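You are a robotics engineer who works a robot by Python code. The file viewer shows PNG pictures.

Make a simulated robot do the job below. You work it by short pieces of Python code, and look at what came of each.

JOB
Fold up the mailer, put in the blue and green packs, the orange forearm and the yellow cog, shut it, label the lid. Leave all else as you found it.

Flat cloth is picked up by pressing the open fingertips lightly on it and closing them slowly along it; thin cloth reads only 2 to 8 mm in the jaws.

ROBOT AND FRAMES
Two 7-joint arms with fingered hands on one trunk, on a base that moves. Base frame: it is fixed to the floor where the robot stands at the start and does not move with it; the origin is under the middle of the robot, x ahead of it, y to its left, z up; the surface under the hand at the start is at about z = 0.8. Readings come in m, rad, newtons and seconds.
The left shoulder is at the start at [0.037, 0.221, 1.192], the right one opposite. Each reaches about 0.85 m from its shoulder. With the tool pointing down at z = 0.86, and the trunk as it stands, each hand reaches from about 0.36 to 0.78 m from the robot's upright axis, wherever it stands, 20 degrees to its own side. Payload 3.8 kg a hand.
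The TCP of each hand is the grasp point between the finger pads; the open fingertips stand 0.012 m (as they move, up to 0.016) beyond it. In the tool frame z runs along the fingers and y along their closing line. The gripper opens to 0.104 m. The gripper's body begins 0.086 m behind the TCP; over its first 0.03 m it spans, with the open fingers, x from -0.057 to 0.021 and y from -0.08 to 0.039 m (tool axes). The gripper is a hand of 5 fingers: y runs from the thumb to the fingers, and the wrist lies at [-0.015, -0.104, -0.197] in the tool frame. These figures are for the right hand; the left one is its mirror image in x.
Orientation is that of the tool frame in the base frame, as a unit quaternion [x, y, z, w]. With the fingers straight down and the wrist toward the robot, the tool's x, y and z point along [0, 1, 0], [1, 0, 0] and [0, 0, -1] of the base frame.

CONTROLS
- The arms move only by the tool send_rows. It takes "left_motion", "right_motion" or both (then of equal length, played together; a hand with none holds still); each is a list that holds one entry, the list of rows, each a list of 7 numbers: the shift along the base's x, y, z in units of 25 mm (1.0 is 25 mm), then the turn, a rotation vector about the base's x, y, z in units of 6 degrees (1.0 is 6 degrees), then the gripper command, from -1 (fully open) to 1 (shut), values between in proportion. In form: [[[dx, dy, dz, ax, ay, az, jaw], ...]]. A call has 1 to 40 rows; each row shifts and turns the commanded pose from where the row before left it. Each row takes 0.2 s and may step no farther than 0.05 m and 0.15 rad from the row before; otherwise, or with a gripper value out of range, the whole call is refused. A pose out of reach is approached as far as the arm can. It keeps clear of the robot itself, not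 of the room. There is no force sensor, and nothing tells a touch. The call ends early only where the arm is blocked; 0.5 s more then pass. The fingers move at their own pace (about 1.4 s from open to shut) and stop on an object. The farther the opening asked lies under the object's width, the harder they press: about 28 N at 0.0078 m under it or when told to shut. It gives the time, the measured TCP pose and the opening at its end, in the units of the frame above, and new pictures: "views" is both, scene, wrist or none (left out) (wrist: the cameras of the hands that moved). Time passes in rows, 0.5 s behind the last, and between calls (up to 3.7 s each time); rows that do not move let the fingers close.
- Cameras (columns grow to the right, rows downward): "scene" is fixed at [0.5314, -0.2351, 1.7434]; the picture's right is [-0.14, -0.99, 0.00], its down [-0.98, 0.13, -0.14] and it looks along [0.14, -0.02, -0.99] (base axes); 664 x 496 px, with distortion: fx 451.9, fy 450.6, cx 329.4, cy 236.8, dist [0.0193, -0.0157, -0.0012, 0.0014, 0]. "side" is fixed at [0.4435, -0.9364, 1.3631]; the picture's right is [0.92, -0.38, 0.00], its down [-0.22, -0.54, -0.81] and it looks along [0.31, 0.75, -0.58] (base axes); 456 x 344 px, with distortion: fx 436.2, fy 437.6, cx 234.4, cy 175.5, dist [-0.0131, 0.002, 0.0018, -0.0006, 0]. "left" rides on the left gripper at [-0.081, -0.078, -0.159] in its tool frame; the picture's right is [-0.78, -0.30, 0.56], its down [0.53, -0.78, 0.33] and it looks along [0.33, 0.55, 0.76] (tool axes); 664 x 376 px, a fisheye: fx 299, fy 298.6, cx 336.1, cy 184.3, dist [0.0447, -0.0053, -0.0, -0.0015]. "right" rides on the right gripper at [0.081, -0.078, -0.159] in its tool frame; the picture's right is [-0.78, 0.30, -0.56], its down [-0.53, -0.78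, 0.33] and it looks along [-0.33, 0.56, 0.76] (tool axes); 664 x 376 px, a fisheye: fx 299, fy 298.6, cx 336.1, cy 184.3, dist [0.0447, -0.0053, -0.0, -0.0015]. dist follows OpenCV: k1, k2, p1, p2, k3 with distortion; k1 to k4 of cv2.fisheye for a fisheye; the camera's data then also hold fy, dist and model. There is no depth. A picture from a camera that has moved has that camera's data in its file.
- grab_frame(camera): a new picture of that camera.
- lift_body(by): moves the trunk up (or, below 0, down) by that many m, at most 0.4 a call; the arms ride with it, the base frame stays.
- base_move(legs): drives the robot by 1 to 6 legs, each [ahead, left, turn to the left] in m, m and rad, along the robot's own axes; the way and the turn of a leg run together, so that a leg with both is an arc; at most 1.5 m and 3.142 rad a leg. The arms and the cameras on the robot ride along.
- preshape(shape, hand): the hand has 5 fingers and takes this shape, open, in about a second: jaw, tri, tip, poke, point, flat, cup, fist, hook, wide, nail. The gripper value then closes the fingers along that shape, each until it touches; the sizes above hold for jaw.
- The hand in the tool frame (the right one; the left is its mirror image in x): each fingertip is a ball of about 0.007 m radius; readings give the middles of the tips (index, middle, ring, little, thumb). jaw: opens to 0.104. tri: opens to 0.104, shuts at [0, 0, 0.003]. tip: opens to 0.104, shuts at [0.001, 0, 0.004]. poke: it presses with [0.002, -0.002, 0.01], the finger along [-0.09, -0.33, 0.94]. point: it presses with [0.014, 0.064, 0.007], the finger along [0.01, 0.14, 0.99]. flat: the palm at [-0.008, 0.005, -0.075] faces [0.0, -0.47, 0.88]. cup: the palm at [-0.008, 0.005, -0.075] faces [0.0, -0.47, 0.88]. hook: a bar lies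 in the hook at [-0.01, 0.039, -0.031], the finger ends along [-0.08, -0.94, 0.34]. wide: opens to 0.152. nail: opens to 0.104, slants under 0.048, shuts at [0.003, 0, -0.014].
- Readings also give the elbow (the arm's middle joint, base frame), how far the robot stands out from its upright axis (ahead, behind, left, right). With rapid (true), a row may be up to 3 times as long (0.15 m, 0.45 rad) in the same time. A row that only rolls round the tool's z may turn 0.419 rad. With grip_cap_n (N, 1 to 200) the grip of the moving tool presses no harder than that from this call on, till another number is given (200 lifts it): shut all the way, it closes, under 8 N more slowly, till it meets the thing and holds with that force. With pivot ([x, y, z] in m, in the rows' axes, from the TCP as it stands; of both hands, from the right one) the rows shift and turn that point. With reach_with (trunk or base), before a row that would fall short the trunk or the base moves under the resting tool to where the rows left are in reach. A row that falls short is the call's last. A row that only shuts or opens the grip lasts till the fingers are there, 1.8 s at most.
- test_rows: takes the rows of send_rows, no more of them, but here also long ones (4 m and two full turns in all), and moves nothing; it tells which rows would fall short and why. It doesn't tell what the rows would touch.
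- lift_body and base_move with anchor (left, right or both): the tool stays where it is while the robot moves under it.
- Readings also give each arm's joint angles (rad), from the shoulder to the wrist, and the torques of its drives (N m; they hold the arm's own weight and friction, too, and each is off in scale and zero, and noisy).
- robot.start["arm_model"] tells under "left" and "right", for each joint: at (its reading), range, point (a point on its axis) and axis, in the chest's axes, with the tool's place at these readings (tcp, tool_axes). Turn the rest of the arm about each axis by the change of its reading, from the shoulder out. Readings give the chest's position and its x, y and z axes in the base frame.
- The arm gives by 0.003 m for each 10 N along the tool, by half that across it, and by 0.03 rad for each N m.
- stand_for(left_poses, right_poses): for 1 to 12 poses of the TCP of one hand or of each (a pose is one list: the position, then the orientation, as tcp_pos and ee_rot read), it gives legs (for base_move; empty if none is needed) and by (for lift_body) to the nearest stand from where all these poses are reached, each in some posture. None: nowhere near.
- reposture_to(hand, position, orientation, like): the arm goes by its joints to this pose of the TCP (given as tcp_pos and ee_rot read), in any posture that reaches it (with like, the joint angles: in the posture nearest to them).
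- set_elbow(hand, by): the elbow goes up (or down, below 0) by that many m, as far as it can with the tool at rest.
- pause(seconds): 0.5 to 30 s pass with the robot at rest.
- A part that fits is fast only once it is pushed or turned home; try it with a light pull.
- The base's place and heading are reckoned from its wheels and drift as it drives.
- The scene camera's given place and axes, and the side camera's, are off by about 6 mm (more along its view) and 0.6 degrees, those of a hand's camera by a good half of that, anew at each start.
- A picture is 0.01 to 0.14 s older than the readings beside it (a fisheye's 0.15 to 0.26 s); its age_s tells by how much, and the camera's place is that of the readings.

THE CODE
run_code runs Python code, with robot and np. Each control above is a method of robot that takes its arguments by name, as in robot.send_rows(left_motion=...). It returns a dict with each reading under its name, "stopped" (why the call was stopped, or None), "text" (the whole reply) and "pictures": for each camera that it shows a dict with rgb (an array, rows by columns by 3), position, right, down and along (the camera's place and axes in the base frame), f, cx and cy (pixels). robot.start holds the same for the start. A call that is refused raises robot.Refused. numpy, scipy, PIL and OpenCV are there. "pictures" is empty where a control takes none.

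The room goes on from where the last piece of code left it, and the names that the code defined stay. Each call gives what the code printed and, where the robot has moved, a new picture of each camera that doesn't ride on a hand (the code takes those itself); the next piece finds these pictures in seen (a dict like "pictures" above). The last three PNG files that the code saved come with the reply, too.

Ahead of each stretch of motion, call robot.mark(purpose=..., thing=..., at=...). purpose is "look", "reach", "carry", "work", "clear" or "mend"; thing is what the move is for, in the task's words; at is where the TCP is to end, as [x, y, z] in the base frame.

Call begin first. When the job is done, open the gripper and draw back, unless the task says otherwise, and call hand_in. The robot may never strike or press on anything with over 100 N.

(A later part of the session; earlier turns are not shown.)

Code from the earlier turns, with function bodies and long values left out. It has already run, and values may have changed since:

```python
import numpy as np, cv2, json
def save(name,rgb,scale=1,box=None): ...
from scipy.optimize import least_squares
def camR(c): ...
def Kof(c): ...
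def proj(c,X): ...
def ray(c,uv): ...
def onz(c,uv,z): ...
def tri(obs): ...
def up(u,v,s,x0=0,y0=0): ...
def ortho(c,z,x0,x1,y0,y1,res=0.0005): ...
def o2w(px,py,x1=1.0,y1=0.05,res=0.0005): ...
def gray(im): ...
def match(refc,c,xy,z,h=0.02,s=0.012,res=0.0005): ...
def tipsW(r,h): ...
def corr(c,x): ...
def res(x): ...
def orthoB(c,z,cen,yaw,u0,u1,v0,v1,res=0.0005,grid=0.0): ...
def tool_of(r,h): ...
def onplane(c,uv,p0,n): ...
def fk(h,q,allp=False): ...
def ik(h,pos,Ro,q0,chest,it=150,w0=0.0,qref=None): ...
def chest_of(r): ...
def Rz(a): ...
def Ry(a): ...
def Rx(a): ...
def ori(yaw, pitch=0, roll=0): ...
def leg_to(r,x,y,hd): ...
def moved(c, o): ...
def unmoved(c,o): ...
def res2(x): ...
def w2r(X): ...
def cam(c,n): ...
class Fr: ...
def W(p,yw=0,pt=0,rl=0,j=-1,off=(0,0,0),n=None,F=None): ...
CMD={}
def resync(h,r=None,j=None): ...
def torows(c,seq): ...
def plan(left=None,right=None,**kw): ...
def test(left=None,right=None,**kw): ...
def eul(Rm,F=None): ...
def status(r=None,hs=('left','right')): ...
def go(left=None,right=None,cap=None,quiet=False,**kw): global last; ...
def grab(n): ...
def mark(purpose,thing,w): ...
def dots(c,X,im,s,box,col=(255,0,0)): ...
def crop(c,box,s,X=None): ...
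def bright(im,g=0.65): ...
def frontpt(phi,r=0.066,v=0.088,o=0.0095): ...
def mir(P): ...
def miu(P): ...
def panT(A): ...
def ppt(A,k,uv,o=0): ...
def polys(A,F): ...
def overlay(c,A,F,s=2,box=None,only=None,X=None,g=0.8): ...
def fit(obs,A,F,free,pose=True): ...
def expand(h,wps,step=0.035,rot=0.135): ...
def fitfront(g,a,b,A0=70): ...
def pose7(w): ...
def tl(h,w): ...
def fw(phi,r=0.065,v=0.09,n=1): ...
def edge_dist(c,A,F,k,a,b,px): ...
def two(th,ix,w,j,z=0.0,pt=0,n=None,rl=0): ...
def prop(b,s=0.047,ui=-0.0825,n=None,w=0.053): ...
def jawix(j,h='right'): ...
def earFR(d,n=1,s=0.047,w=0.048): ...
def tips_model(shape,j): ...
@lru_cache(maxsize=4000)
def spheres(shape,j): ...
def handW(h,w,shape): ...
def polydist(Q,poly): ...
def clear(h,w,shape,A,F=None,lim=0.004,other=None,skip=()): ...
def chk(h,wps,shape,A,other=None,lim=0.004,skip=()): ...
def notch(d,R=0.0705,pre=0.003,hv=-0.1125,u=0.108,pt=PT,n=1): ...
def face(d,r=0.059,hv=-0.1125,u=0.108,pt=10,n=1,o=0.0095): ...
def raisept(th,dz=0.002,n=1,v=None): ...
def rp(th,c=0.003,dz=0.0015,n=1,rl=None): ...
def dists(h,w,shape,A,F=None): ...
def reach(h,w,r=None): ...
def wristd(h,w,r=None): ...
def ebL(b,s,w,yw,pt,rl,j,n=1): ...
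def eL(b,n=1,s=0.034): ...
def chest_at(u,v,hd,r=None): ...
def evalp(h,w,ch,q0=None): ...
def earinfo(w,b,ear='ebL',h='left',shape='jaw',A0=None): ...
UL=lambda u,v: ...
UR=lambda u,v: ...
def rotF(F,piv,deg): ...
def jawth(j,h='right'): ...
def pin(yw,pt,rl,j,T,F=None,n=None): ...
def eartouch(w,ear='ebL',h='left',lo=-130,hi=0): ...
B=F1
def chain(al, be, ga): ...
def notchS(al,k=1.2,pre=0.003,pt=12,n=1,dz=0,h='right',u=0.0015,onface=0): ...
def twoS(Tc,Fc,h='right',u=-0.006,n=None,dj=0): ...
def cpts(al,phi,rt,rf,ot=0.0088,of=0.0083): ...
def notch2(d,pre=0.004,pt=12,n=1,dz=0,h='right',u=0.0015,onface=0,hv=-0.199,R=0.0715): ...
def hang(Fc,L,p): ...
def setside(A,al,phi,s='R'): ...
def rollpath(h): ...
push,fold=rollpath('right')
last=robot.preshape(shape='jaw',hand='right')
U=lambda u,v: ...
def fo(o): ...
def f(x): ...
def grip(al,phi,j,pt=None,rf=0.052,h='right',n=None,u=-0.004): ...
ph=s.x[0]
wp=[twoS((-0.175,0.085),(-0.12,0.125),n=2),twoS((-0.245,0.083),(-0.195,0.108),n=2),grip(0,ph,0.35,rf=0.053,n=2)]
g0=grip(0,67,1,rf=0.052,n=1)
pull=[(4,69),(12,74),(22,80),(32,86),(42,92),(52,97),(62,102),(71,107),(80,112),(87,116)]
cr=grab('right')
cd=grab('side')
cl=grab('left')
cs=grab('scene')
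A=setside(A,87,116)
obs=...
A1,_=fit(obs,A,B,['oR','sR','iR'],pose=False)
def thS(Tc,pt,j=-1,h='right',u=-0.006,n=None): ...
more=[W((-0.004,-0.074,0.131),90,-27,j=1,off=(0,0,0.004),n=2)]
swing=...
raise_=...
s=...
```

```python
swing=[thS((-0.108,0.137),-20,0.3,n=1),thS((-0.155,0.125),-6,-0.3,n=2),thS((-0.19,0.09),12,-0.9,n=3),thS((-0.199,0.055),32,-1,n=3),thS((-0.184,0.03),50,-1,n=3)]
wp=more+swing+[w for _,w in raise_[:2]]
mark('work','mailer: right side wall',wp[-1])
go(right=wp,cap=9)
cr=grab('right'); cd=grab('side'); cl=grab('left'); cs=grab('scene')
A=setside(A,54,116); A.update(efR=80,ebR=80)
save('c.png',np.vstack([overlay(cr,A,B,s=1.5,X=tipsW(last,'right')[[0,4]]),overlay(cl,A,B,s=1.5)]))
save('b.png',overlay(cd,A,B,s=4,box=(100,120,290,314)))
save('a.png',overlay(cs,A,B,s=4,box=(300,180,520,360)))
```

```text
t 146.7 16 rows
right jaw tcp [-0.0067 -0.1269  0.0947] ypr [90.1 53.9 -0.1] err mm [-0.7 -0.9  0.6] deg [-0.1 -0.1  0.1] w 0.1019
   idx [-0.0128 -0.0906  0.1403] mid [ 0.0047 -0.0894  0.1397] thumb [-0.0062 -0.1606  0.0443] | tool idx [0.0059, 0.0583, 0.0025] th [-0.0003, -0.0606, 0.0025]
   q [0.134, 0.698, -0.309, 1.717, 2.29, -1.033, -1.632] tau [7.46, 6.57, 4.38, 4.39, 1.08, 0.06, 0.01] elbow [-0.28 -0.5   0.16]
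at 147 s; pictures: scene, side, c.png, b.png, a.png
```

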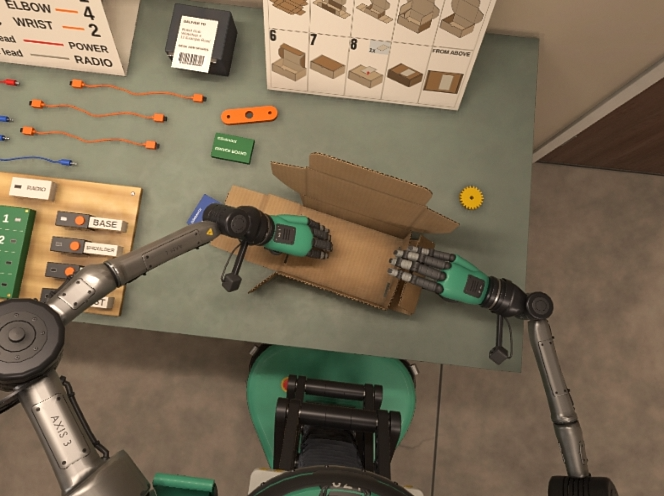

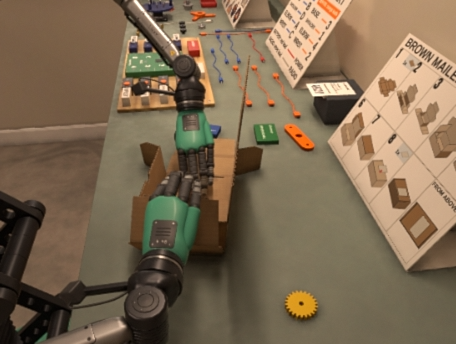

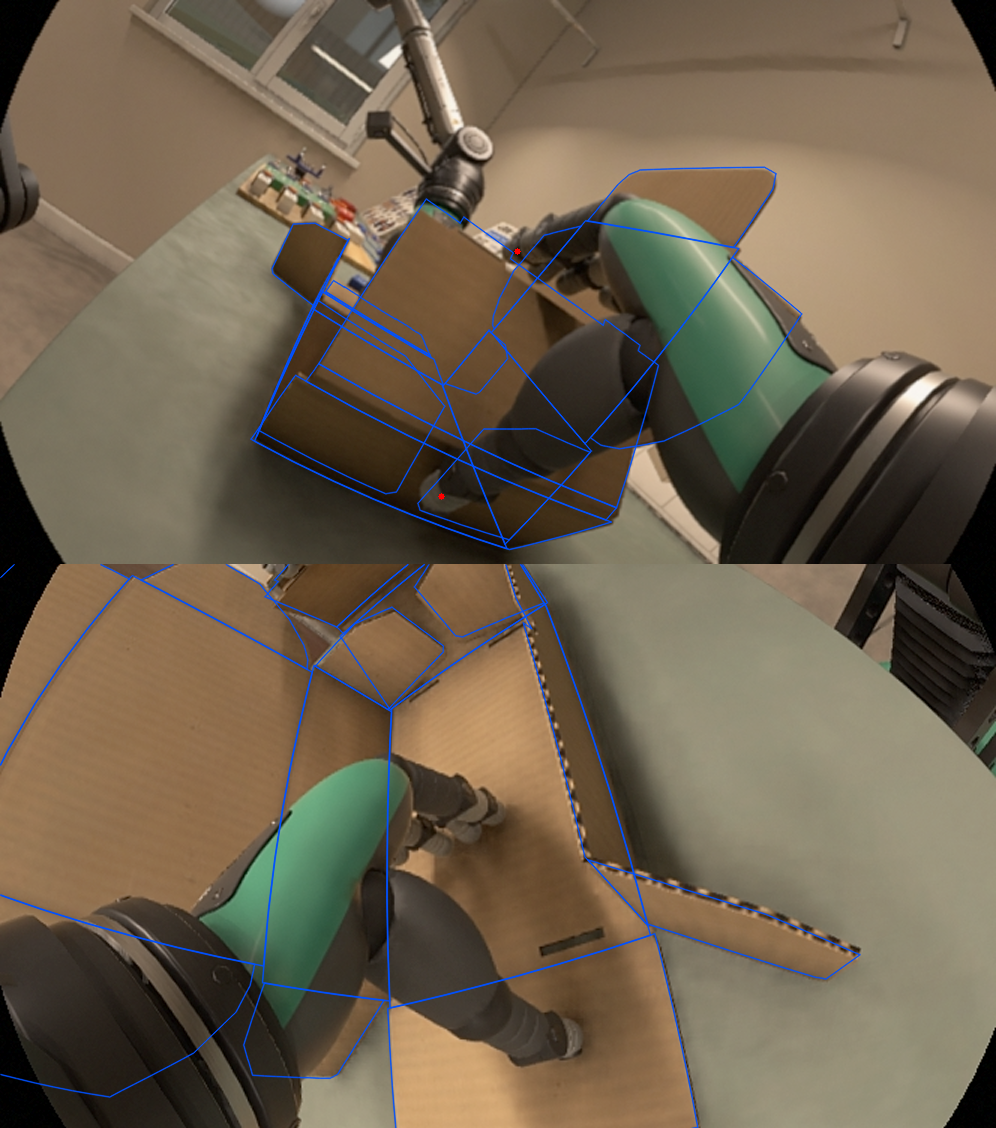

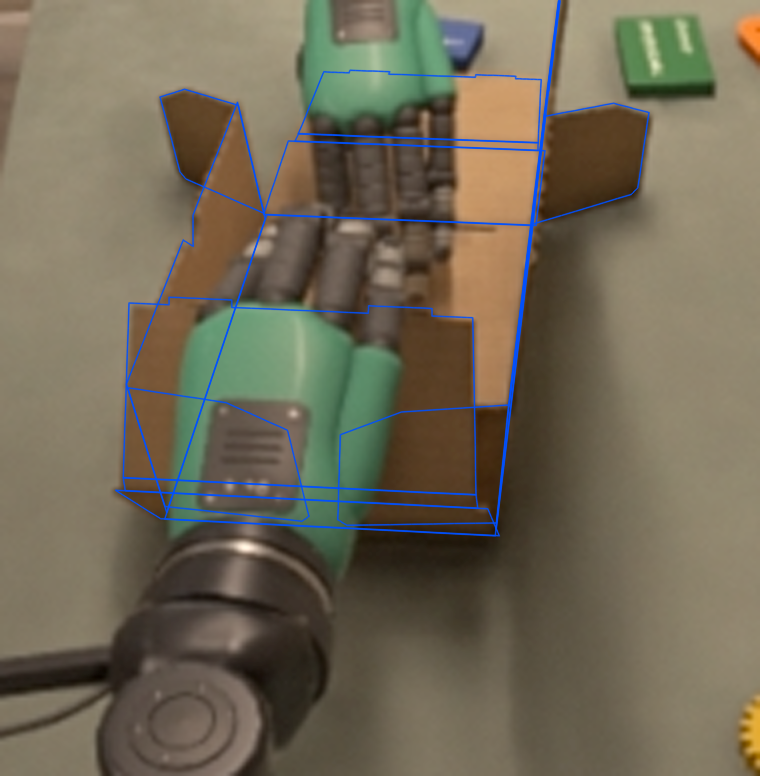

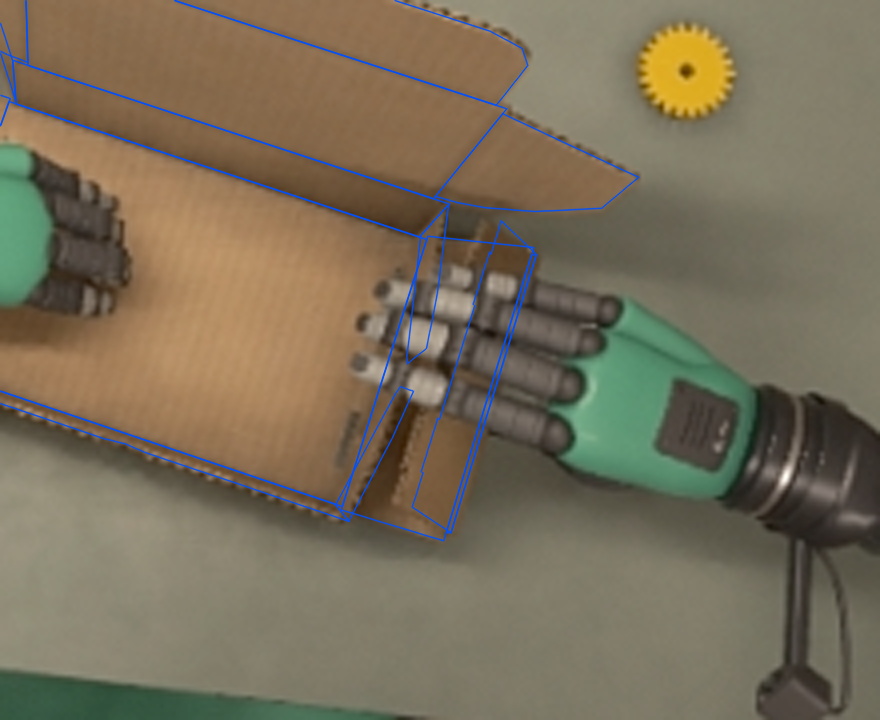

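```python
t90=cpts(90,157,.018,.052)[0]
wp=[w for _,w in raise_[2:]]+[thS(t90,50,-0.7,n=1),thS(t90,47,-0.4,n=1),twoS(*cpts(90,157,.018,.052),n=1)]+[dict(w,n=1) for _,_,w in fold[:3]]
mark('work','mailer: right side wall',wp[-1])
go(right=wp,cap=200); status(hs=['left'])
cr=grab('right'); cd=grab('side'); cl=grab('left'); cs=grab('scene')
A=setside(A,90,192); A.update(efR=90,ebR=90)
save('c.png',np.vstack([overlay(cr,A,B,s=1.5,X=tipsW(last,'right')[[0,4]]),overlay(cl,A,B,s=1.5)]))
save('b.png',overlay(cd,A,B,s=4,box=(100,120,290,314)))
save('a.png',overlay(cs,A,B,s=4,box=(300,180,520,360)))
```

```text
t 149.5 10 rows
right jaw tcp [-0.0067 -0.0949  0.0688] ypr [90.  22.1  0.2] err mm [-0.7 -1.4  0.6] deg [-0.4  0.2  0. ] w 0.0787
   idx [-0.0124 -0.0547  0.08  ] mid [ 0.0043 -0.0512  0.0833] thumb [-0.0067 -0.1342  0.0486] | tool idx [0.0057, 0.0415, 0.0048] th [0.0, -0.044, 0.0039]
   q [0.518, 0.852, -0.721, 1.883, 1.677, -0.862, -0.942] tau [9.46, 3.7, 5.5, 3.41, 0.83, 0.9, -0.08] elbow [-0.21 -0.52  0.21]
left jaw tcp [-0.0191  0.0934  0.0122] ypr [-78.4   1.2   0.3] err mm [ 2.9 -1.6  7.2] deg [-1.4 -0.6 -0.4] w 0.0935
   idx [-0.0127  0.0341  0.0108] mid [0.0037 0.0377 0.0097] thumb [-0.0317  0.149   0.009 ] | tool idx [-0.0056, 0.0594, 0.0027] th [-0.0012, -0.057, 0.002]
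   q [1.752, 0.775, -2.238, 1.623, -0.7, 0.614, 1.765] tau [6.44, 0.17, -0.13, -1.95, -1.07, -0.41, -0.02] elbow [-0.26  0.33  0.39]
at 150 s; pictures: scene, side, c.png, b.png, a.png
```

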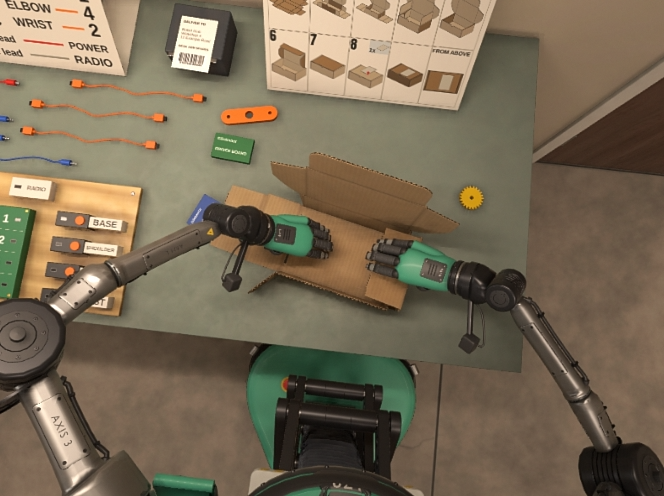

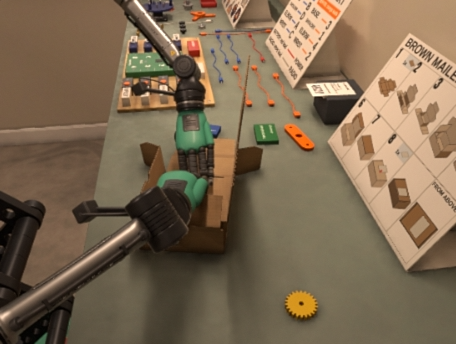

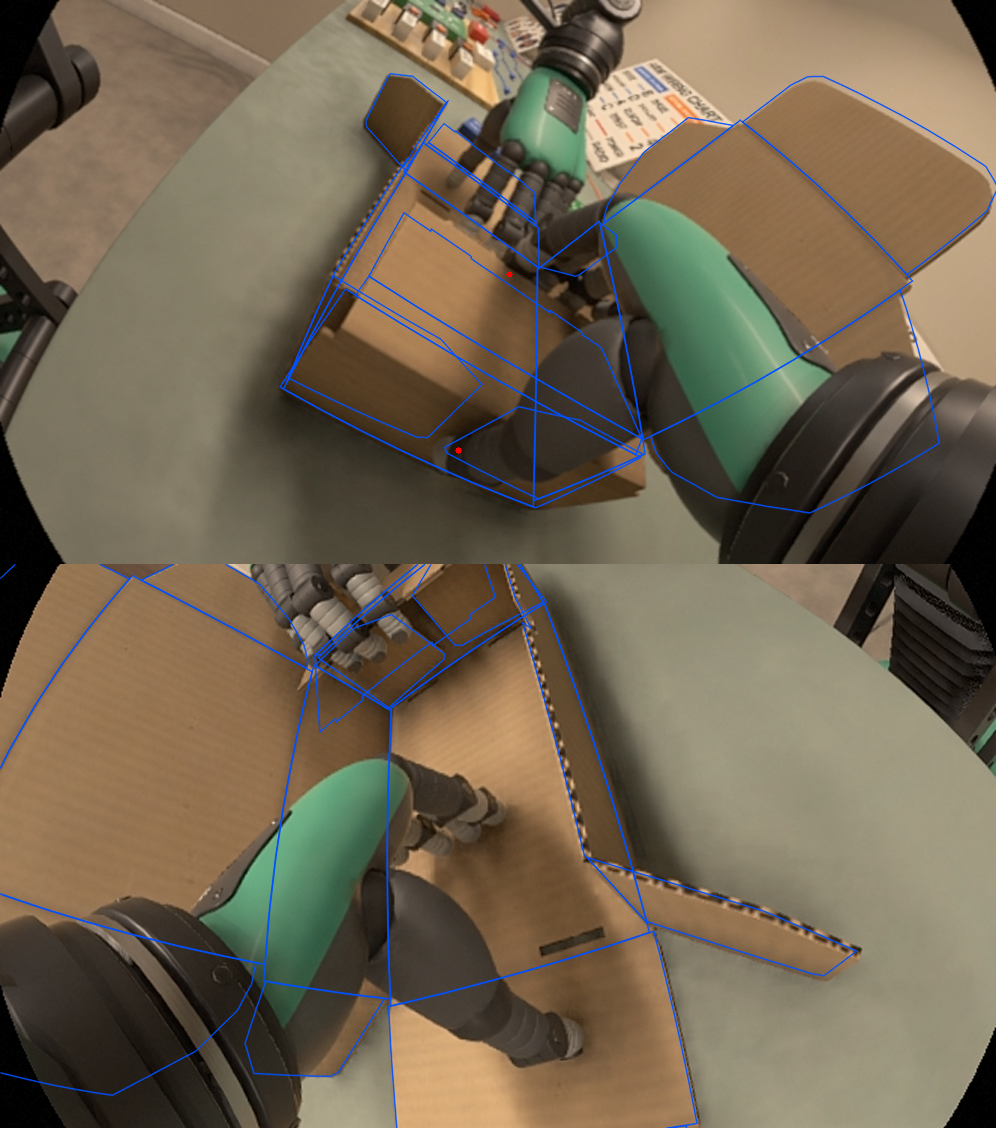

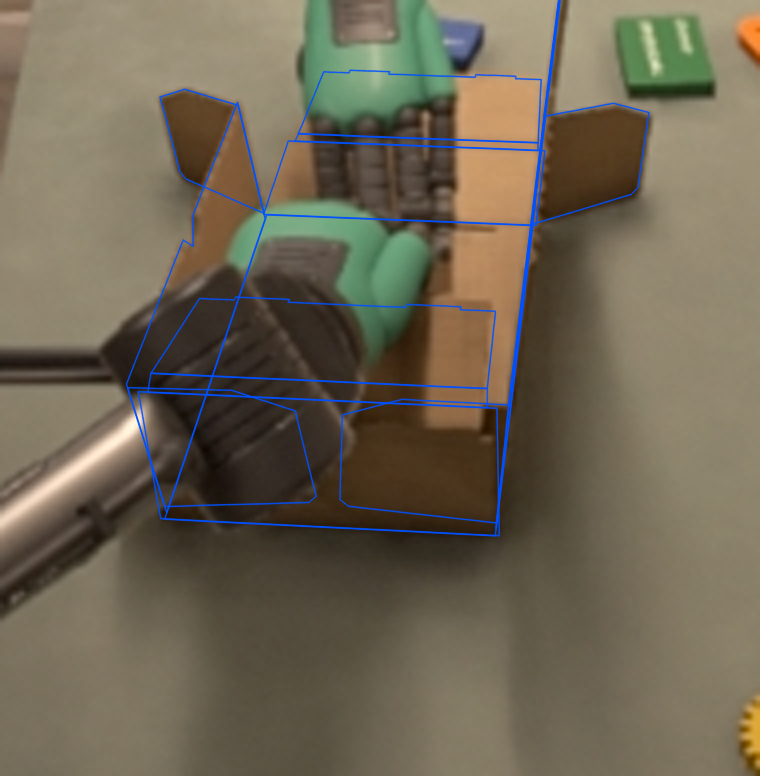

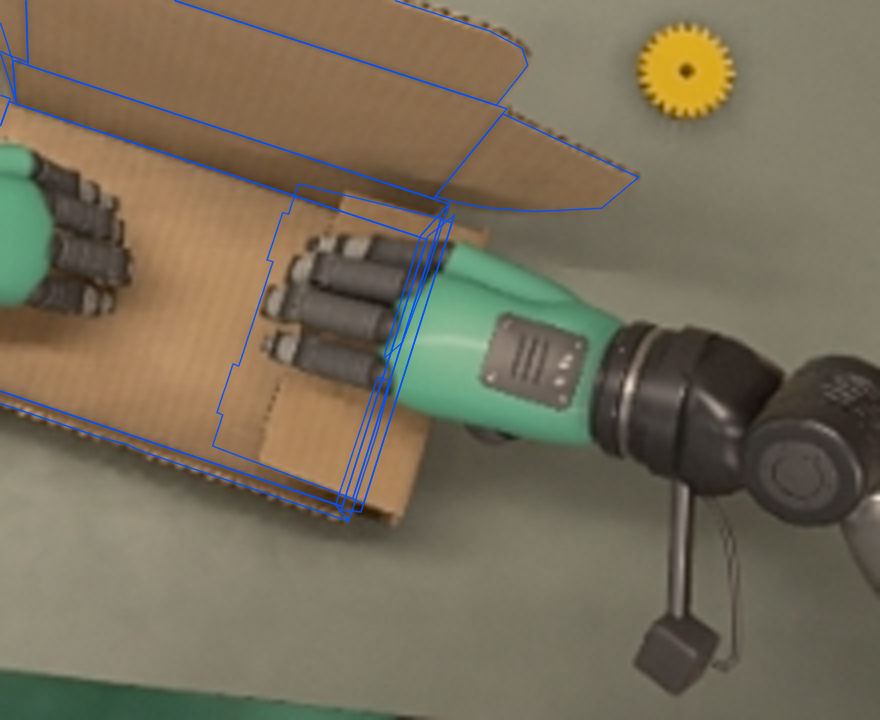

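```python
g=robot.grab_frame(camera='right'); print({k:g[k] for k in g if k.startswith('right_') and 'joint' not in k}, g.get('time'))
cr=grab('right'); cd=grab('side'); cl=grab('left'); cs=grab('scene')
save('c.png',bright(crop(cr,(160,80,460,360),3.5)))
save('b.png',bright(crop(cl,(140,0,400,130),5)))
save('a.png',bright(crop(cs,(340,210,440,330),8),0.8))
```

```text
{} None
at 152 s; pictures: c.png, b.png, a.png
```

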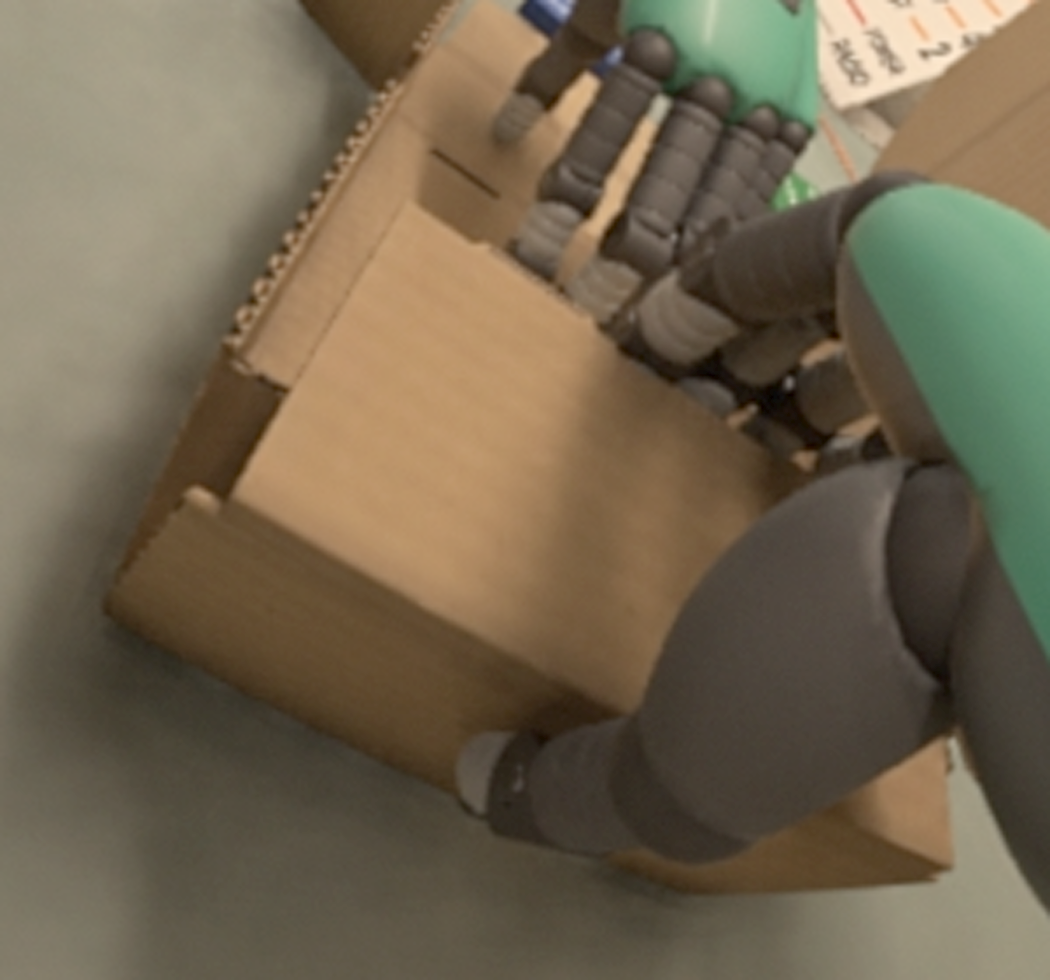

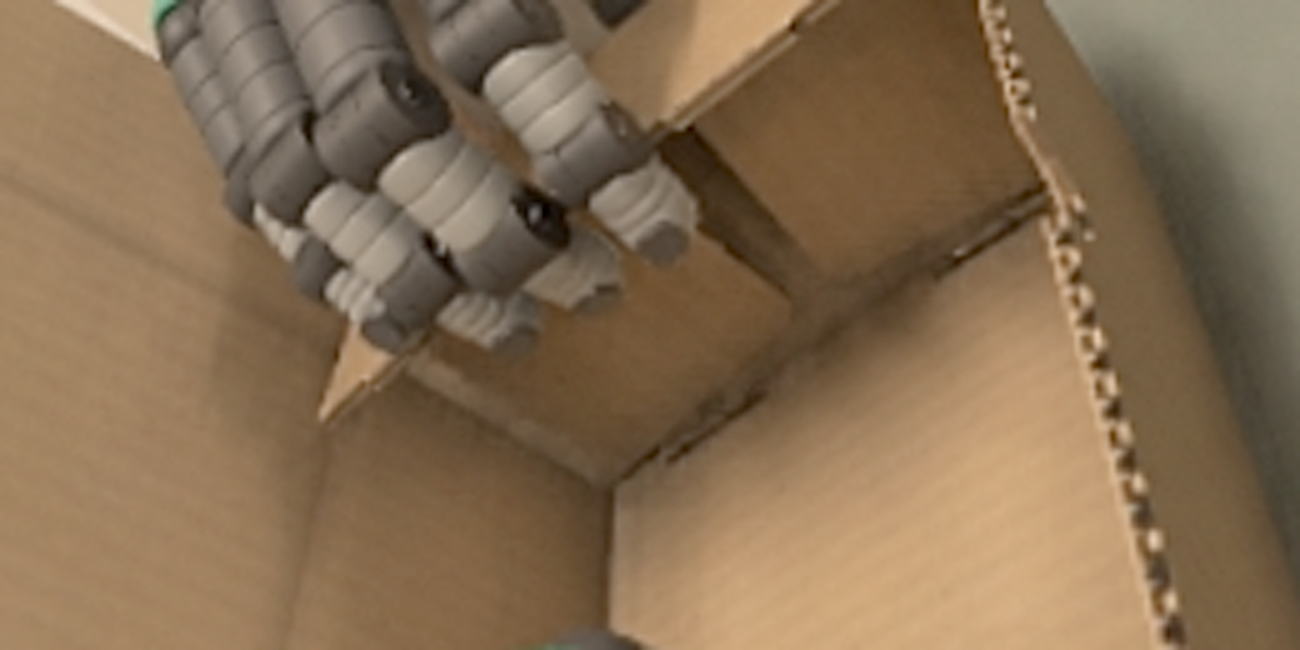

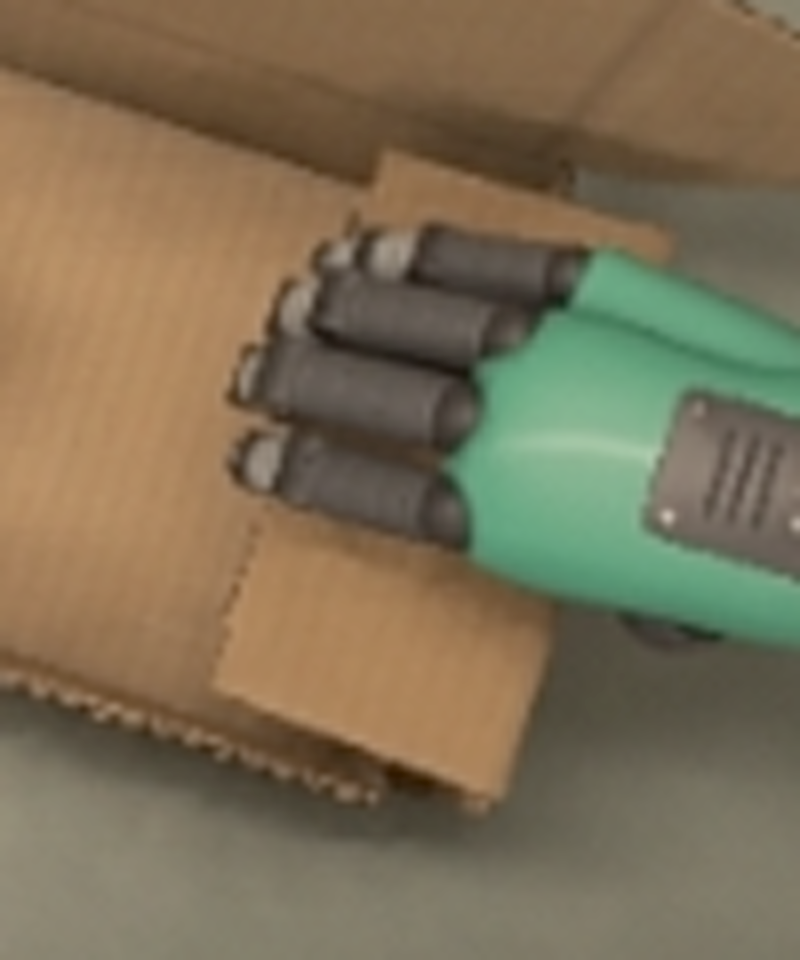

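```python
t90=np.array([-0.1245,0.058])
wp=[thS((-0.130,0.052),24,-1,n=1),thS((-0.128,0.054),27,-1,n=1),thS(t90,32,-1,n=1),thS(t90,58,-1,n=4),thS(t90,58,-0.55,n=2),thS(t90,55,-0.08,n=3),thS(t90,53,-0.08,n=1)]
for s in expand('right',wp)[3:]: print(B.b(s['p']+s['R']@jawix(s['j'])).round(3),clear('right',s,'jaw',setside(A,90,152),other=(CMD['left'],'jaw'),lim=0.004))
mark('mend','mailer: right side wall',wp[-1])
go(right=wp)
cr=grab('right'); cd=grab('side'); cl=grab('left'); cs=grab('scene')
A=setside(A,90,152)
save('c.png',np.vstack([overlay(cr,A,B,s=1.5,X=tipsW(last,'right')[[0,4]]),overlay(cl,A,B,s=1.5)]))
save('a.png',overlay(cs,A,B,s=4,box=(300,180,520,360)))
```

```text
[-0.012 -0.032  0.131] ['efR:thT 4', 'oR:thT -1']
[-0.012 -0.04   0.141] ['efR:thT 4', 'oR:thT -1']
[-0.012 -0.05   0.15 ] ['efR:thT 4', 'oR:thT -1']
[-0.012 -0.061  0.158] ['efR:thT 4', 'oR:thT -1']
[-0.012 -0.067  0.148] ['efR:thT 4', 'oR:thT -1']
[-0.012 -0.073  0.138] ['efR:thT 4', 'oR:thT -1']
[-0.012 -0.077  0.13 ] ['efR:thT 4', 'oR:thT -1']
[-0.012 -0.08   0.123] ['efR:thT 4', 'oR:thT -1']
[-0.012 -0.083  0.115] ['efR:thT 4', 'oR:thT -1']
[-0.012 -0.081  0.114] ['efR:thT 4', 'oR:thT -1']
t 156.0 13 rows
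right jaw tcp [-0.0065 -0.1058  0.0889] ypr [90.2 53.2  0. ] err mm [-0.5 -0.4  0.5] deg [0.2 0.  0.2] w 0.0596
   idx [-0.0131 -0.0847  0.1107] mid [ 0.0042 -0.0841  0.1119] thumb [-0.0057 -0.1287  0.054 ] | tool idx [0.0065, 0.0301, 0.0038] th [-0.0008, -0.0417, 0.0026]
   q [0.176, 0.665, -0.367, 1.7, 2.25, -0.998, -1.62] tau [8.8, 5.16, 4.11, 4.77, 1.38, 0.06, -0.02] elbow [-0.27 -0.49  0.16]
at 156 s; pictures: scene, side, c.png, a.png
```

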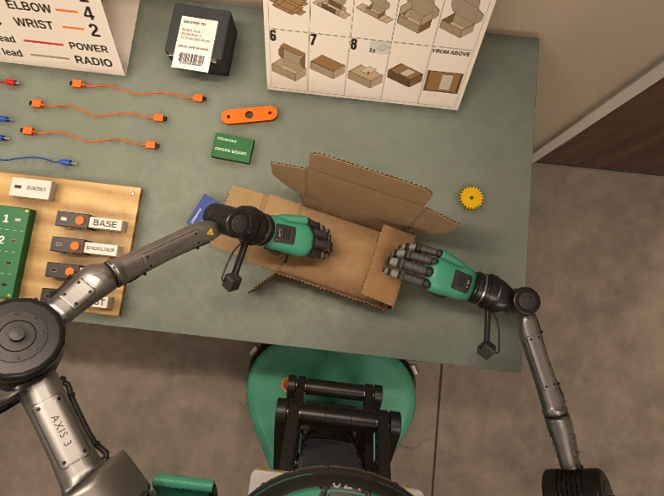

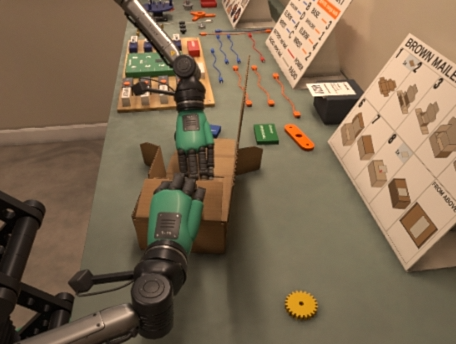

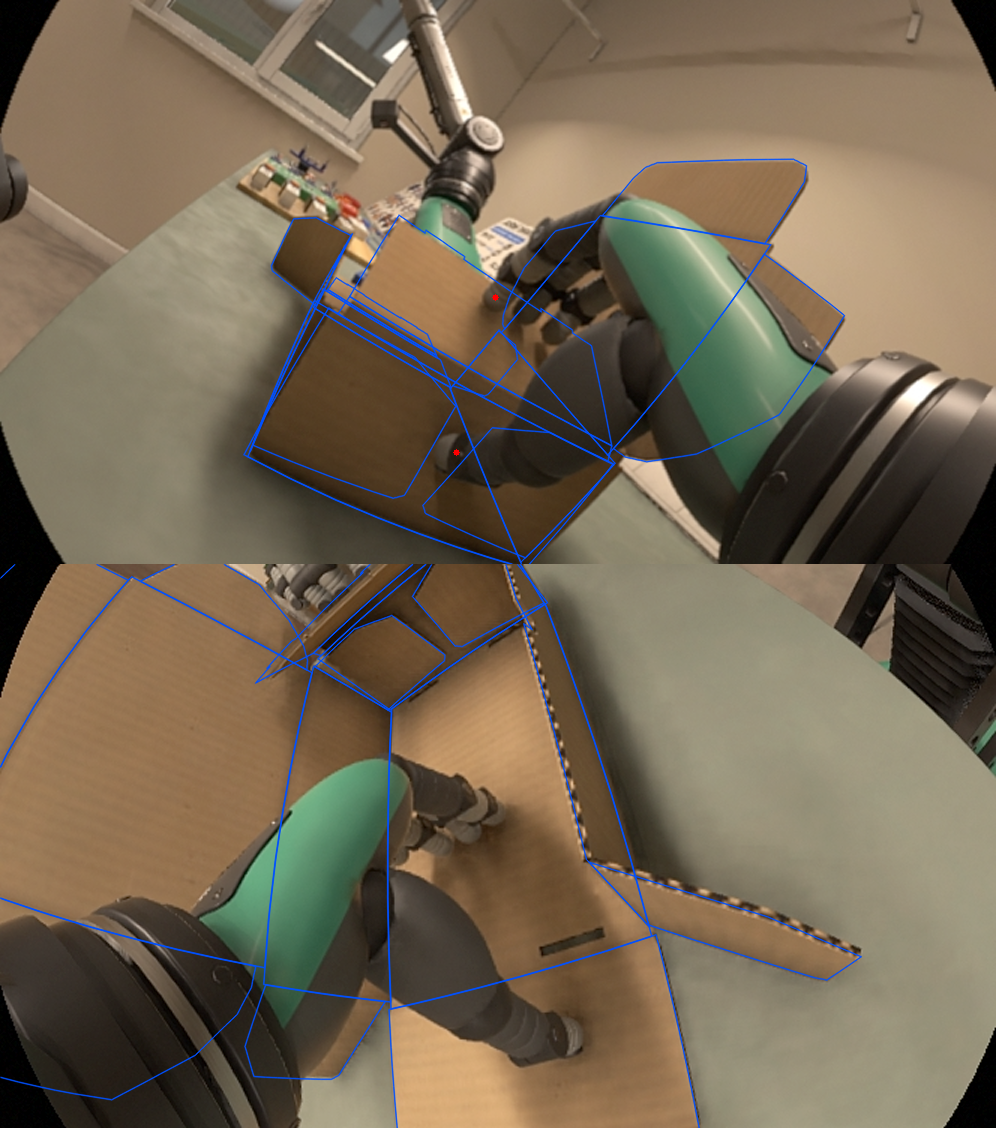

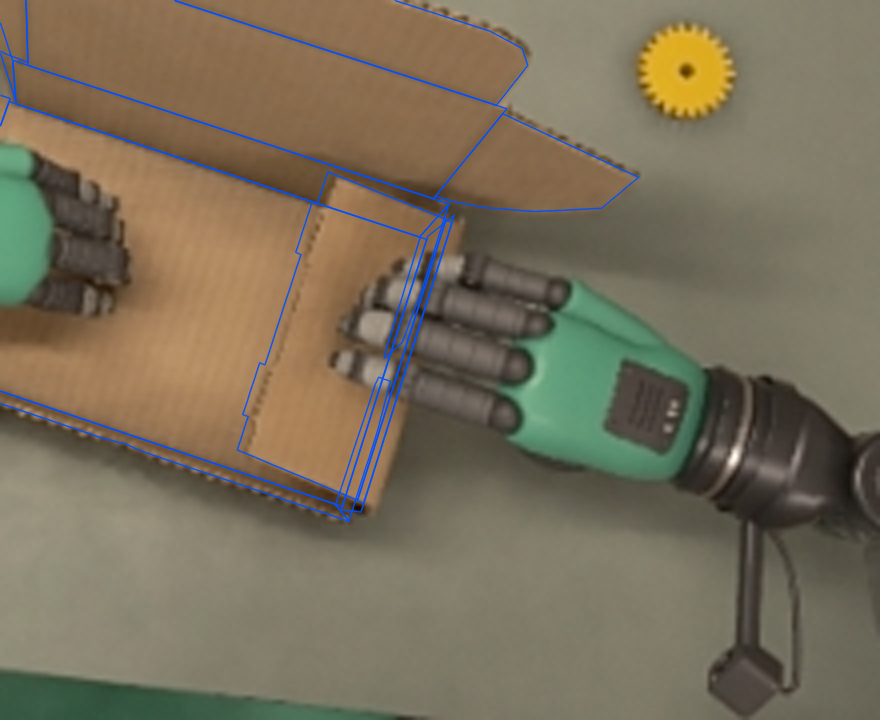

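```python
def foldpath(h,bias=0.003):
    out=[]
    for phi,rt,rf in [(161,.019,.046),(171,.02,.046),(181,.022,.046),(191,.024,.046),(201,.026,.046),(210,.028,.046),(219,.031,.045),(227,.033,.044),(235,.035,.043),(243,.037,.043),(250,.039,.042),(257,.04,.042),(263,.041,.042),(270,.042,.042)]:
        Tc,Fc=cpts(90,phi,rt,rf); k=min(1,(270-phi)/40); Tc=Tc+[bias*k,0]
        out.append((phi,twoS(Tc,Fc,h,n=1)))
    js=[w['j'] for _,w in out]
    for i,(_,w) in enumerate(out): w['j']=js[i]+0.6*(js[min(i+1,len(js)-1)]-js[i])
    return out
fp=foldpath('right')
for phi,w_ in fp: print(phi,B.b(w_['p']).round(4),eul(w_['R']),round(w_['j'],2))
wp=[w for _,w in fp[:8]]
mark('work','mailer: right side wall',fp[-1][1])
go(right=wp)
cr=grab('right'); cd=grab('side'); cl=grab('left'); cs=grab('scene')
A=setside(A,90,229)
save('c.png',np.vstack([overlay(cr,A,B,s=1.5,X=tipsW(last,'right')[[0,4]]),overlay(cl,A,B,s=1.5)]))
save('b.png',bright(crop(cl,(160,0,400,130),5)))
save('a.png',overlay(cs,A,B,s=4,box=(300,180,520,360)))
```

```text
161 [-0.006  -0.0994  0.0838] [90.  43.3  0. ] -0.06
171 [-0.006  -0.0971  0.0797] [90. 37.  0.] -0.03
181 [-0.006  -0.0956  0.0747] [90.  31.3  0. ] 0.01
191 [-0.006  -0.0947  0.0696] [90.  25.9  0. ] 0.06
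201 [-0.006  -0.0945  0.0644] [90.  20.5  0. ] 0.12
210 [-0.006  -0.095   0.0597] [90.  15.9  0. ] 0.2
219 [-0.006  -0.0966  0.0549] [90.  13.3  0. ] 0.28
227 [-0.006  -0.0984  0.0514] [90.  10.8  0. ] 0.37
235 [-0.006  -0.1006  0.0482] [90.   8.7  0. ] 0.45
243 [-0.006  -0.103   0.0449] [90.  6.  0.] 0.53
250 [-0.006  -0.1055  0.0426] [90.   5.8  0. ] 0.61
257 [-0.006  -0.1079  0.0407] [90.   3.2  0. ] 0.69
263 [-0.006  -0.1101  0.0392] [90.   1.6  0. ] 0.77
270 [-0.006  -0.1127  0.0377] [90. -0.  0.] 0.8
t 158.6 9 rows
right jaw tcp [-0.0055 -0.0985  0.0545] ypr [89.8 10.7 -0.1] err mm [ 0.5 -0.1  3.1] deg [-0.1 -0.1 -0.2] w 0.0393
   idx [-0.0116 -0.0729  0.0554] mid [ 0.0054 -0.0708  0.0551] thumb [-0.0052 -0.1234  0.0486] | tool idx [0.0062, 0.0253, 0.0039] th [-0.0004, -0.0256, 0.0011]
   q [0.641, 0.833, -0.834, 1.895, 1.454, -0.96, -0.714] tau [9.6, 4.44, 4.73, 3.08, 0.26, 0.78, -0.03] elbow [-0.19 -0.5   0.22]
at 159 s; pictures: scene, side, c.png, b.png, a.png
```

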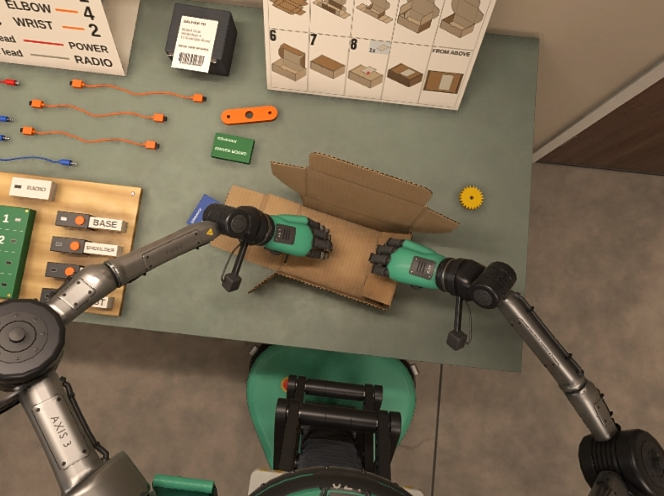

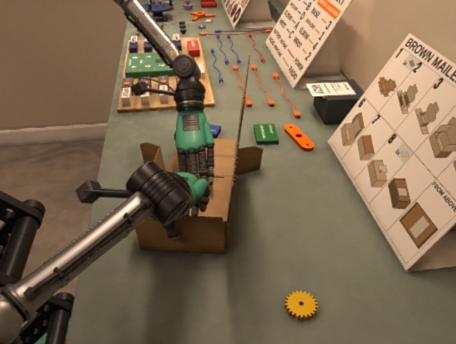

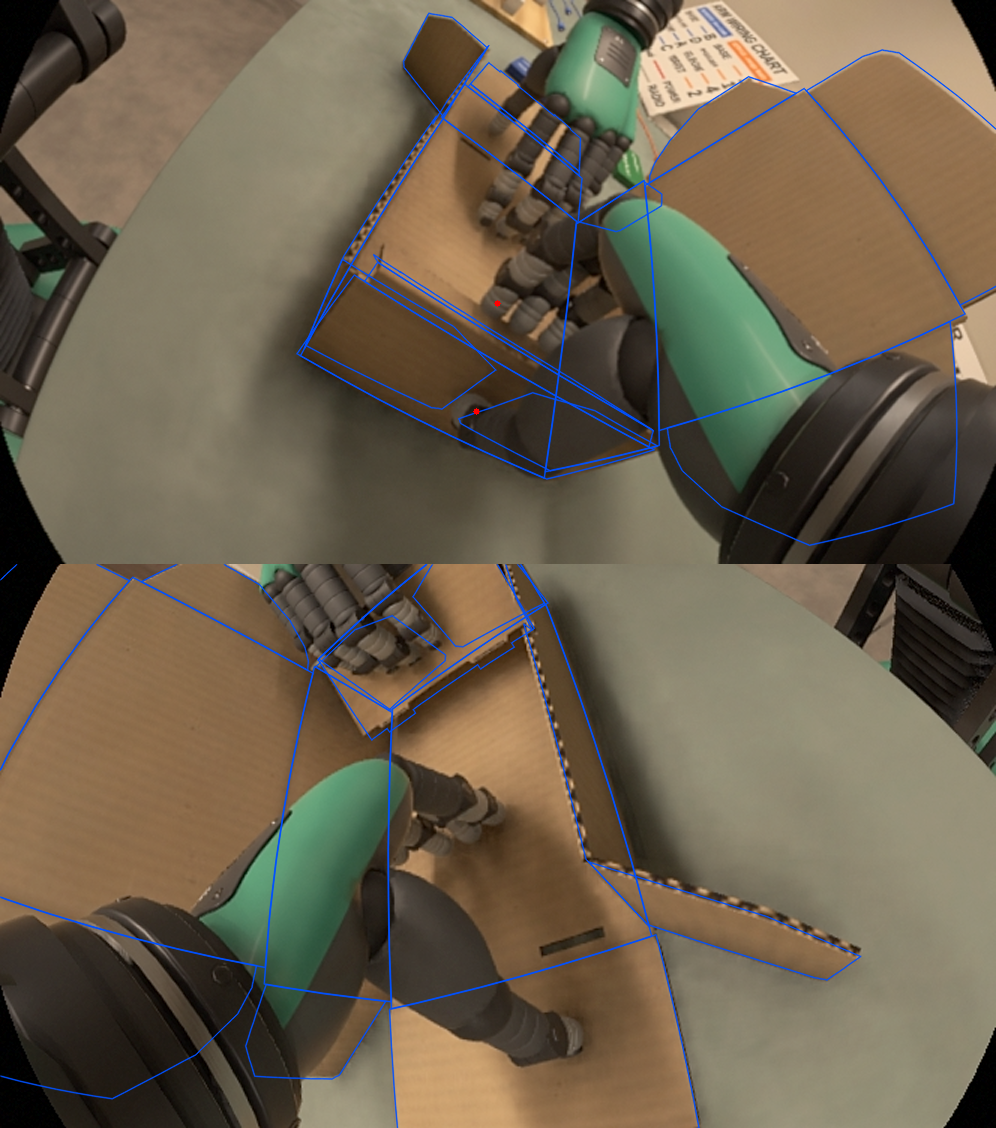

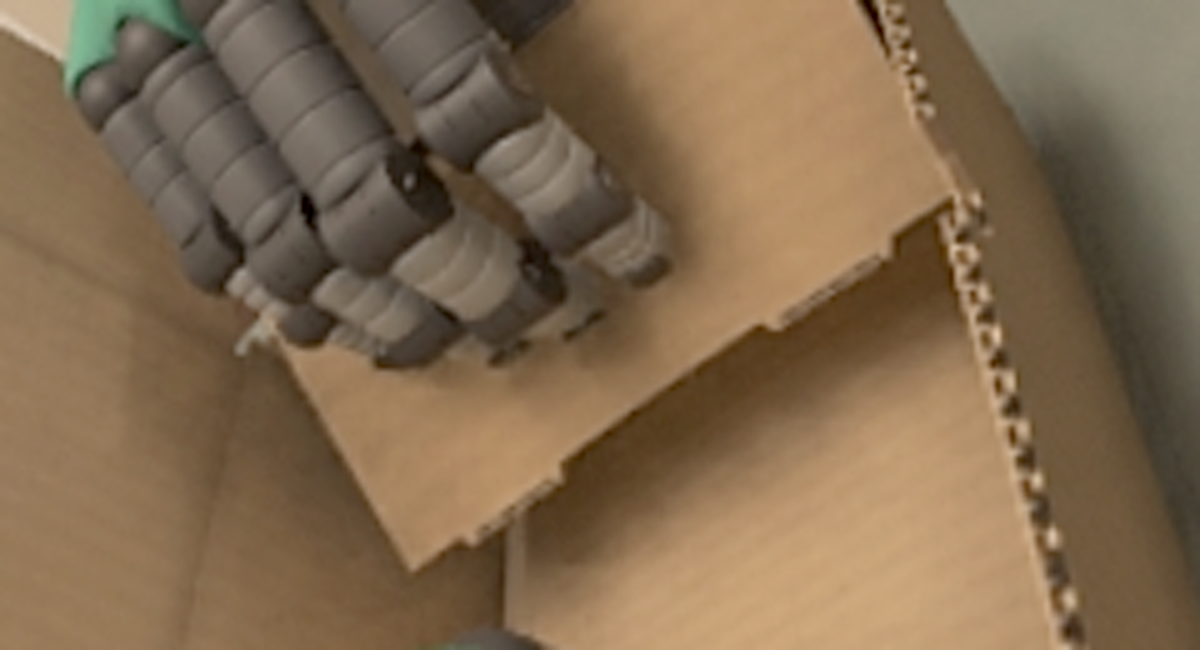

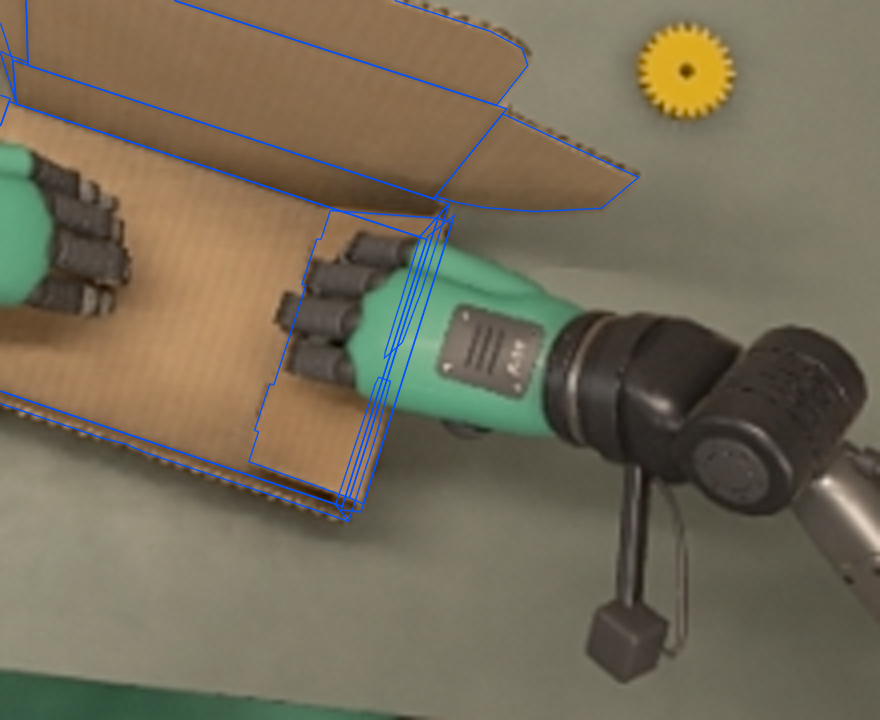

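```python
wp=[w for _,w in fp[8:]]; e=dict(wp[-1]); e['j']=1; wp+=[e]
go(right=wp)
cr=grab('right'); cd=grab('side'); cl=grab('left'); cs=grab('scene')
A=setside(A,90,270)
save('c.png',np.vstack([overlay(cr,A,B,s=1.5,X=tipsW(last,'right')[[0,4]]),overlay(cl,A,B,s=1.5)]))
save('b.png',bright(crop(cl,(160,0,400,130),5)))
save('a.png',bright(crop(cs,(340,210,440,330),8),0.8))
```

```text
t 162.8 7 rows
right jaw tcp [-0.0055 -0.1108  0.0443] ypr [89.9  0.1 -0.3] err mm [0.5 2.  6.6] deg [ 0.1 -0.3 -0.1] w 0.0202
   idx [-0.0122 -0.0966  0.0409] mid [ 0.0046 -0.0962  0.0421] thumb [-0.0059 -0.1208  0.0445] | tool idx [0.0067, 0.0141, 0.0034] th [0.0003, -0.01, -0.0002]
   q [0.73, 0.801, -0.909, 1.892, 1.309, -1.1, -0.581] tau [7.43, 3.43, 2.55, 1.91, 0.17, -0.03, 0.02] elbow [-0.17 -0.49  0.23]
at 163 s; pictures: scene, side, c.png, b.png, a.png
```

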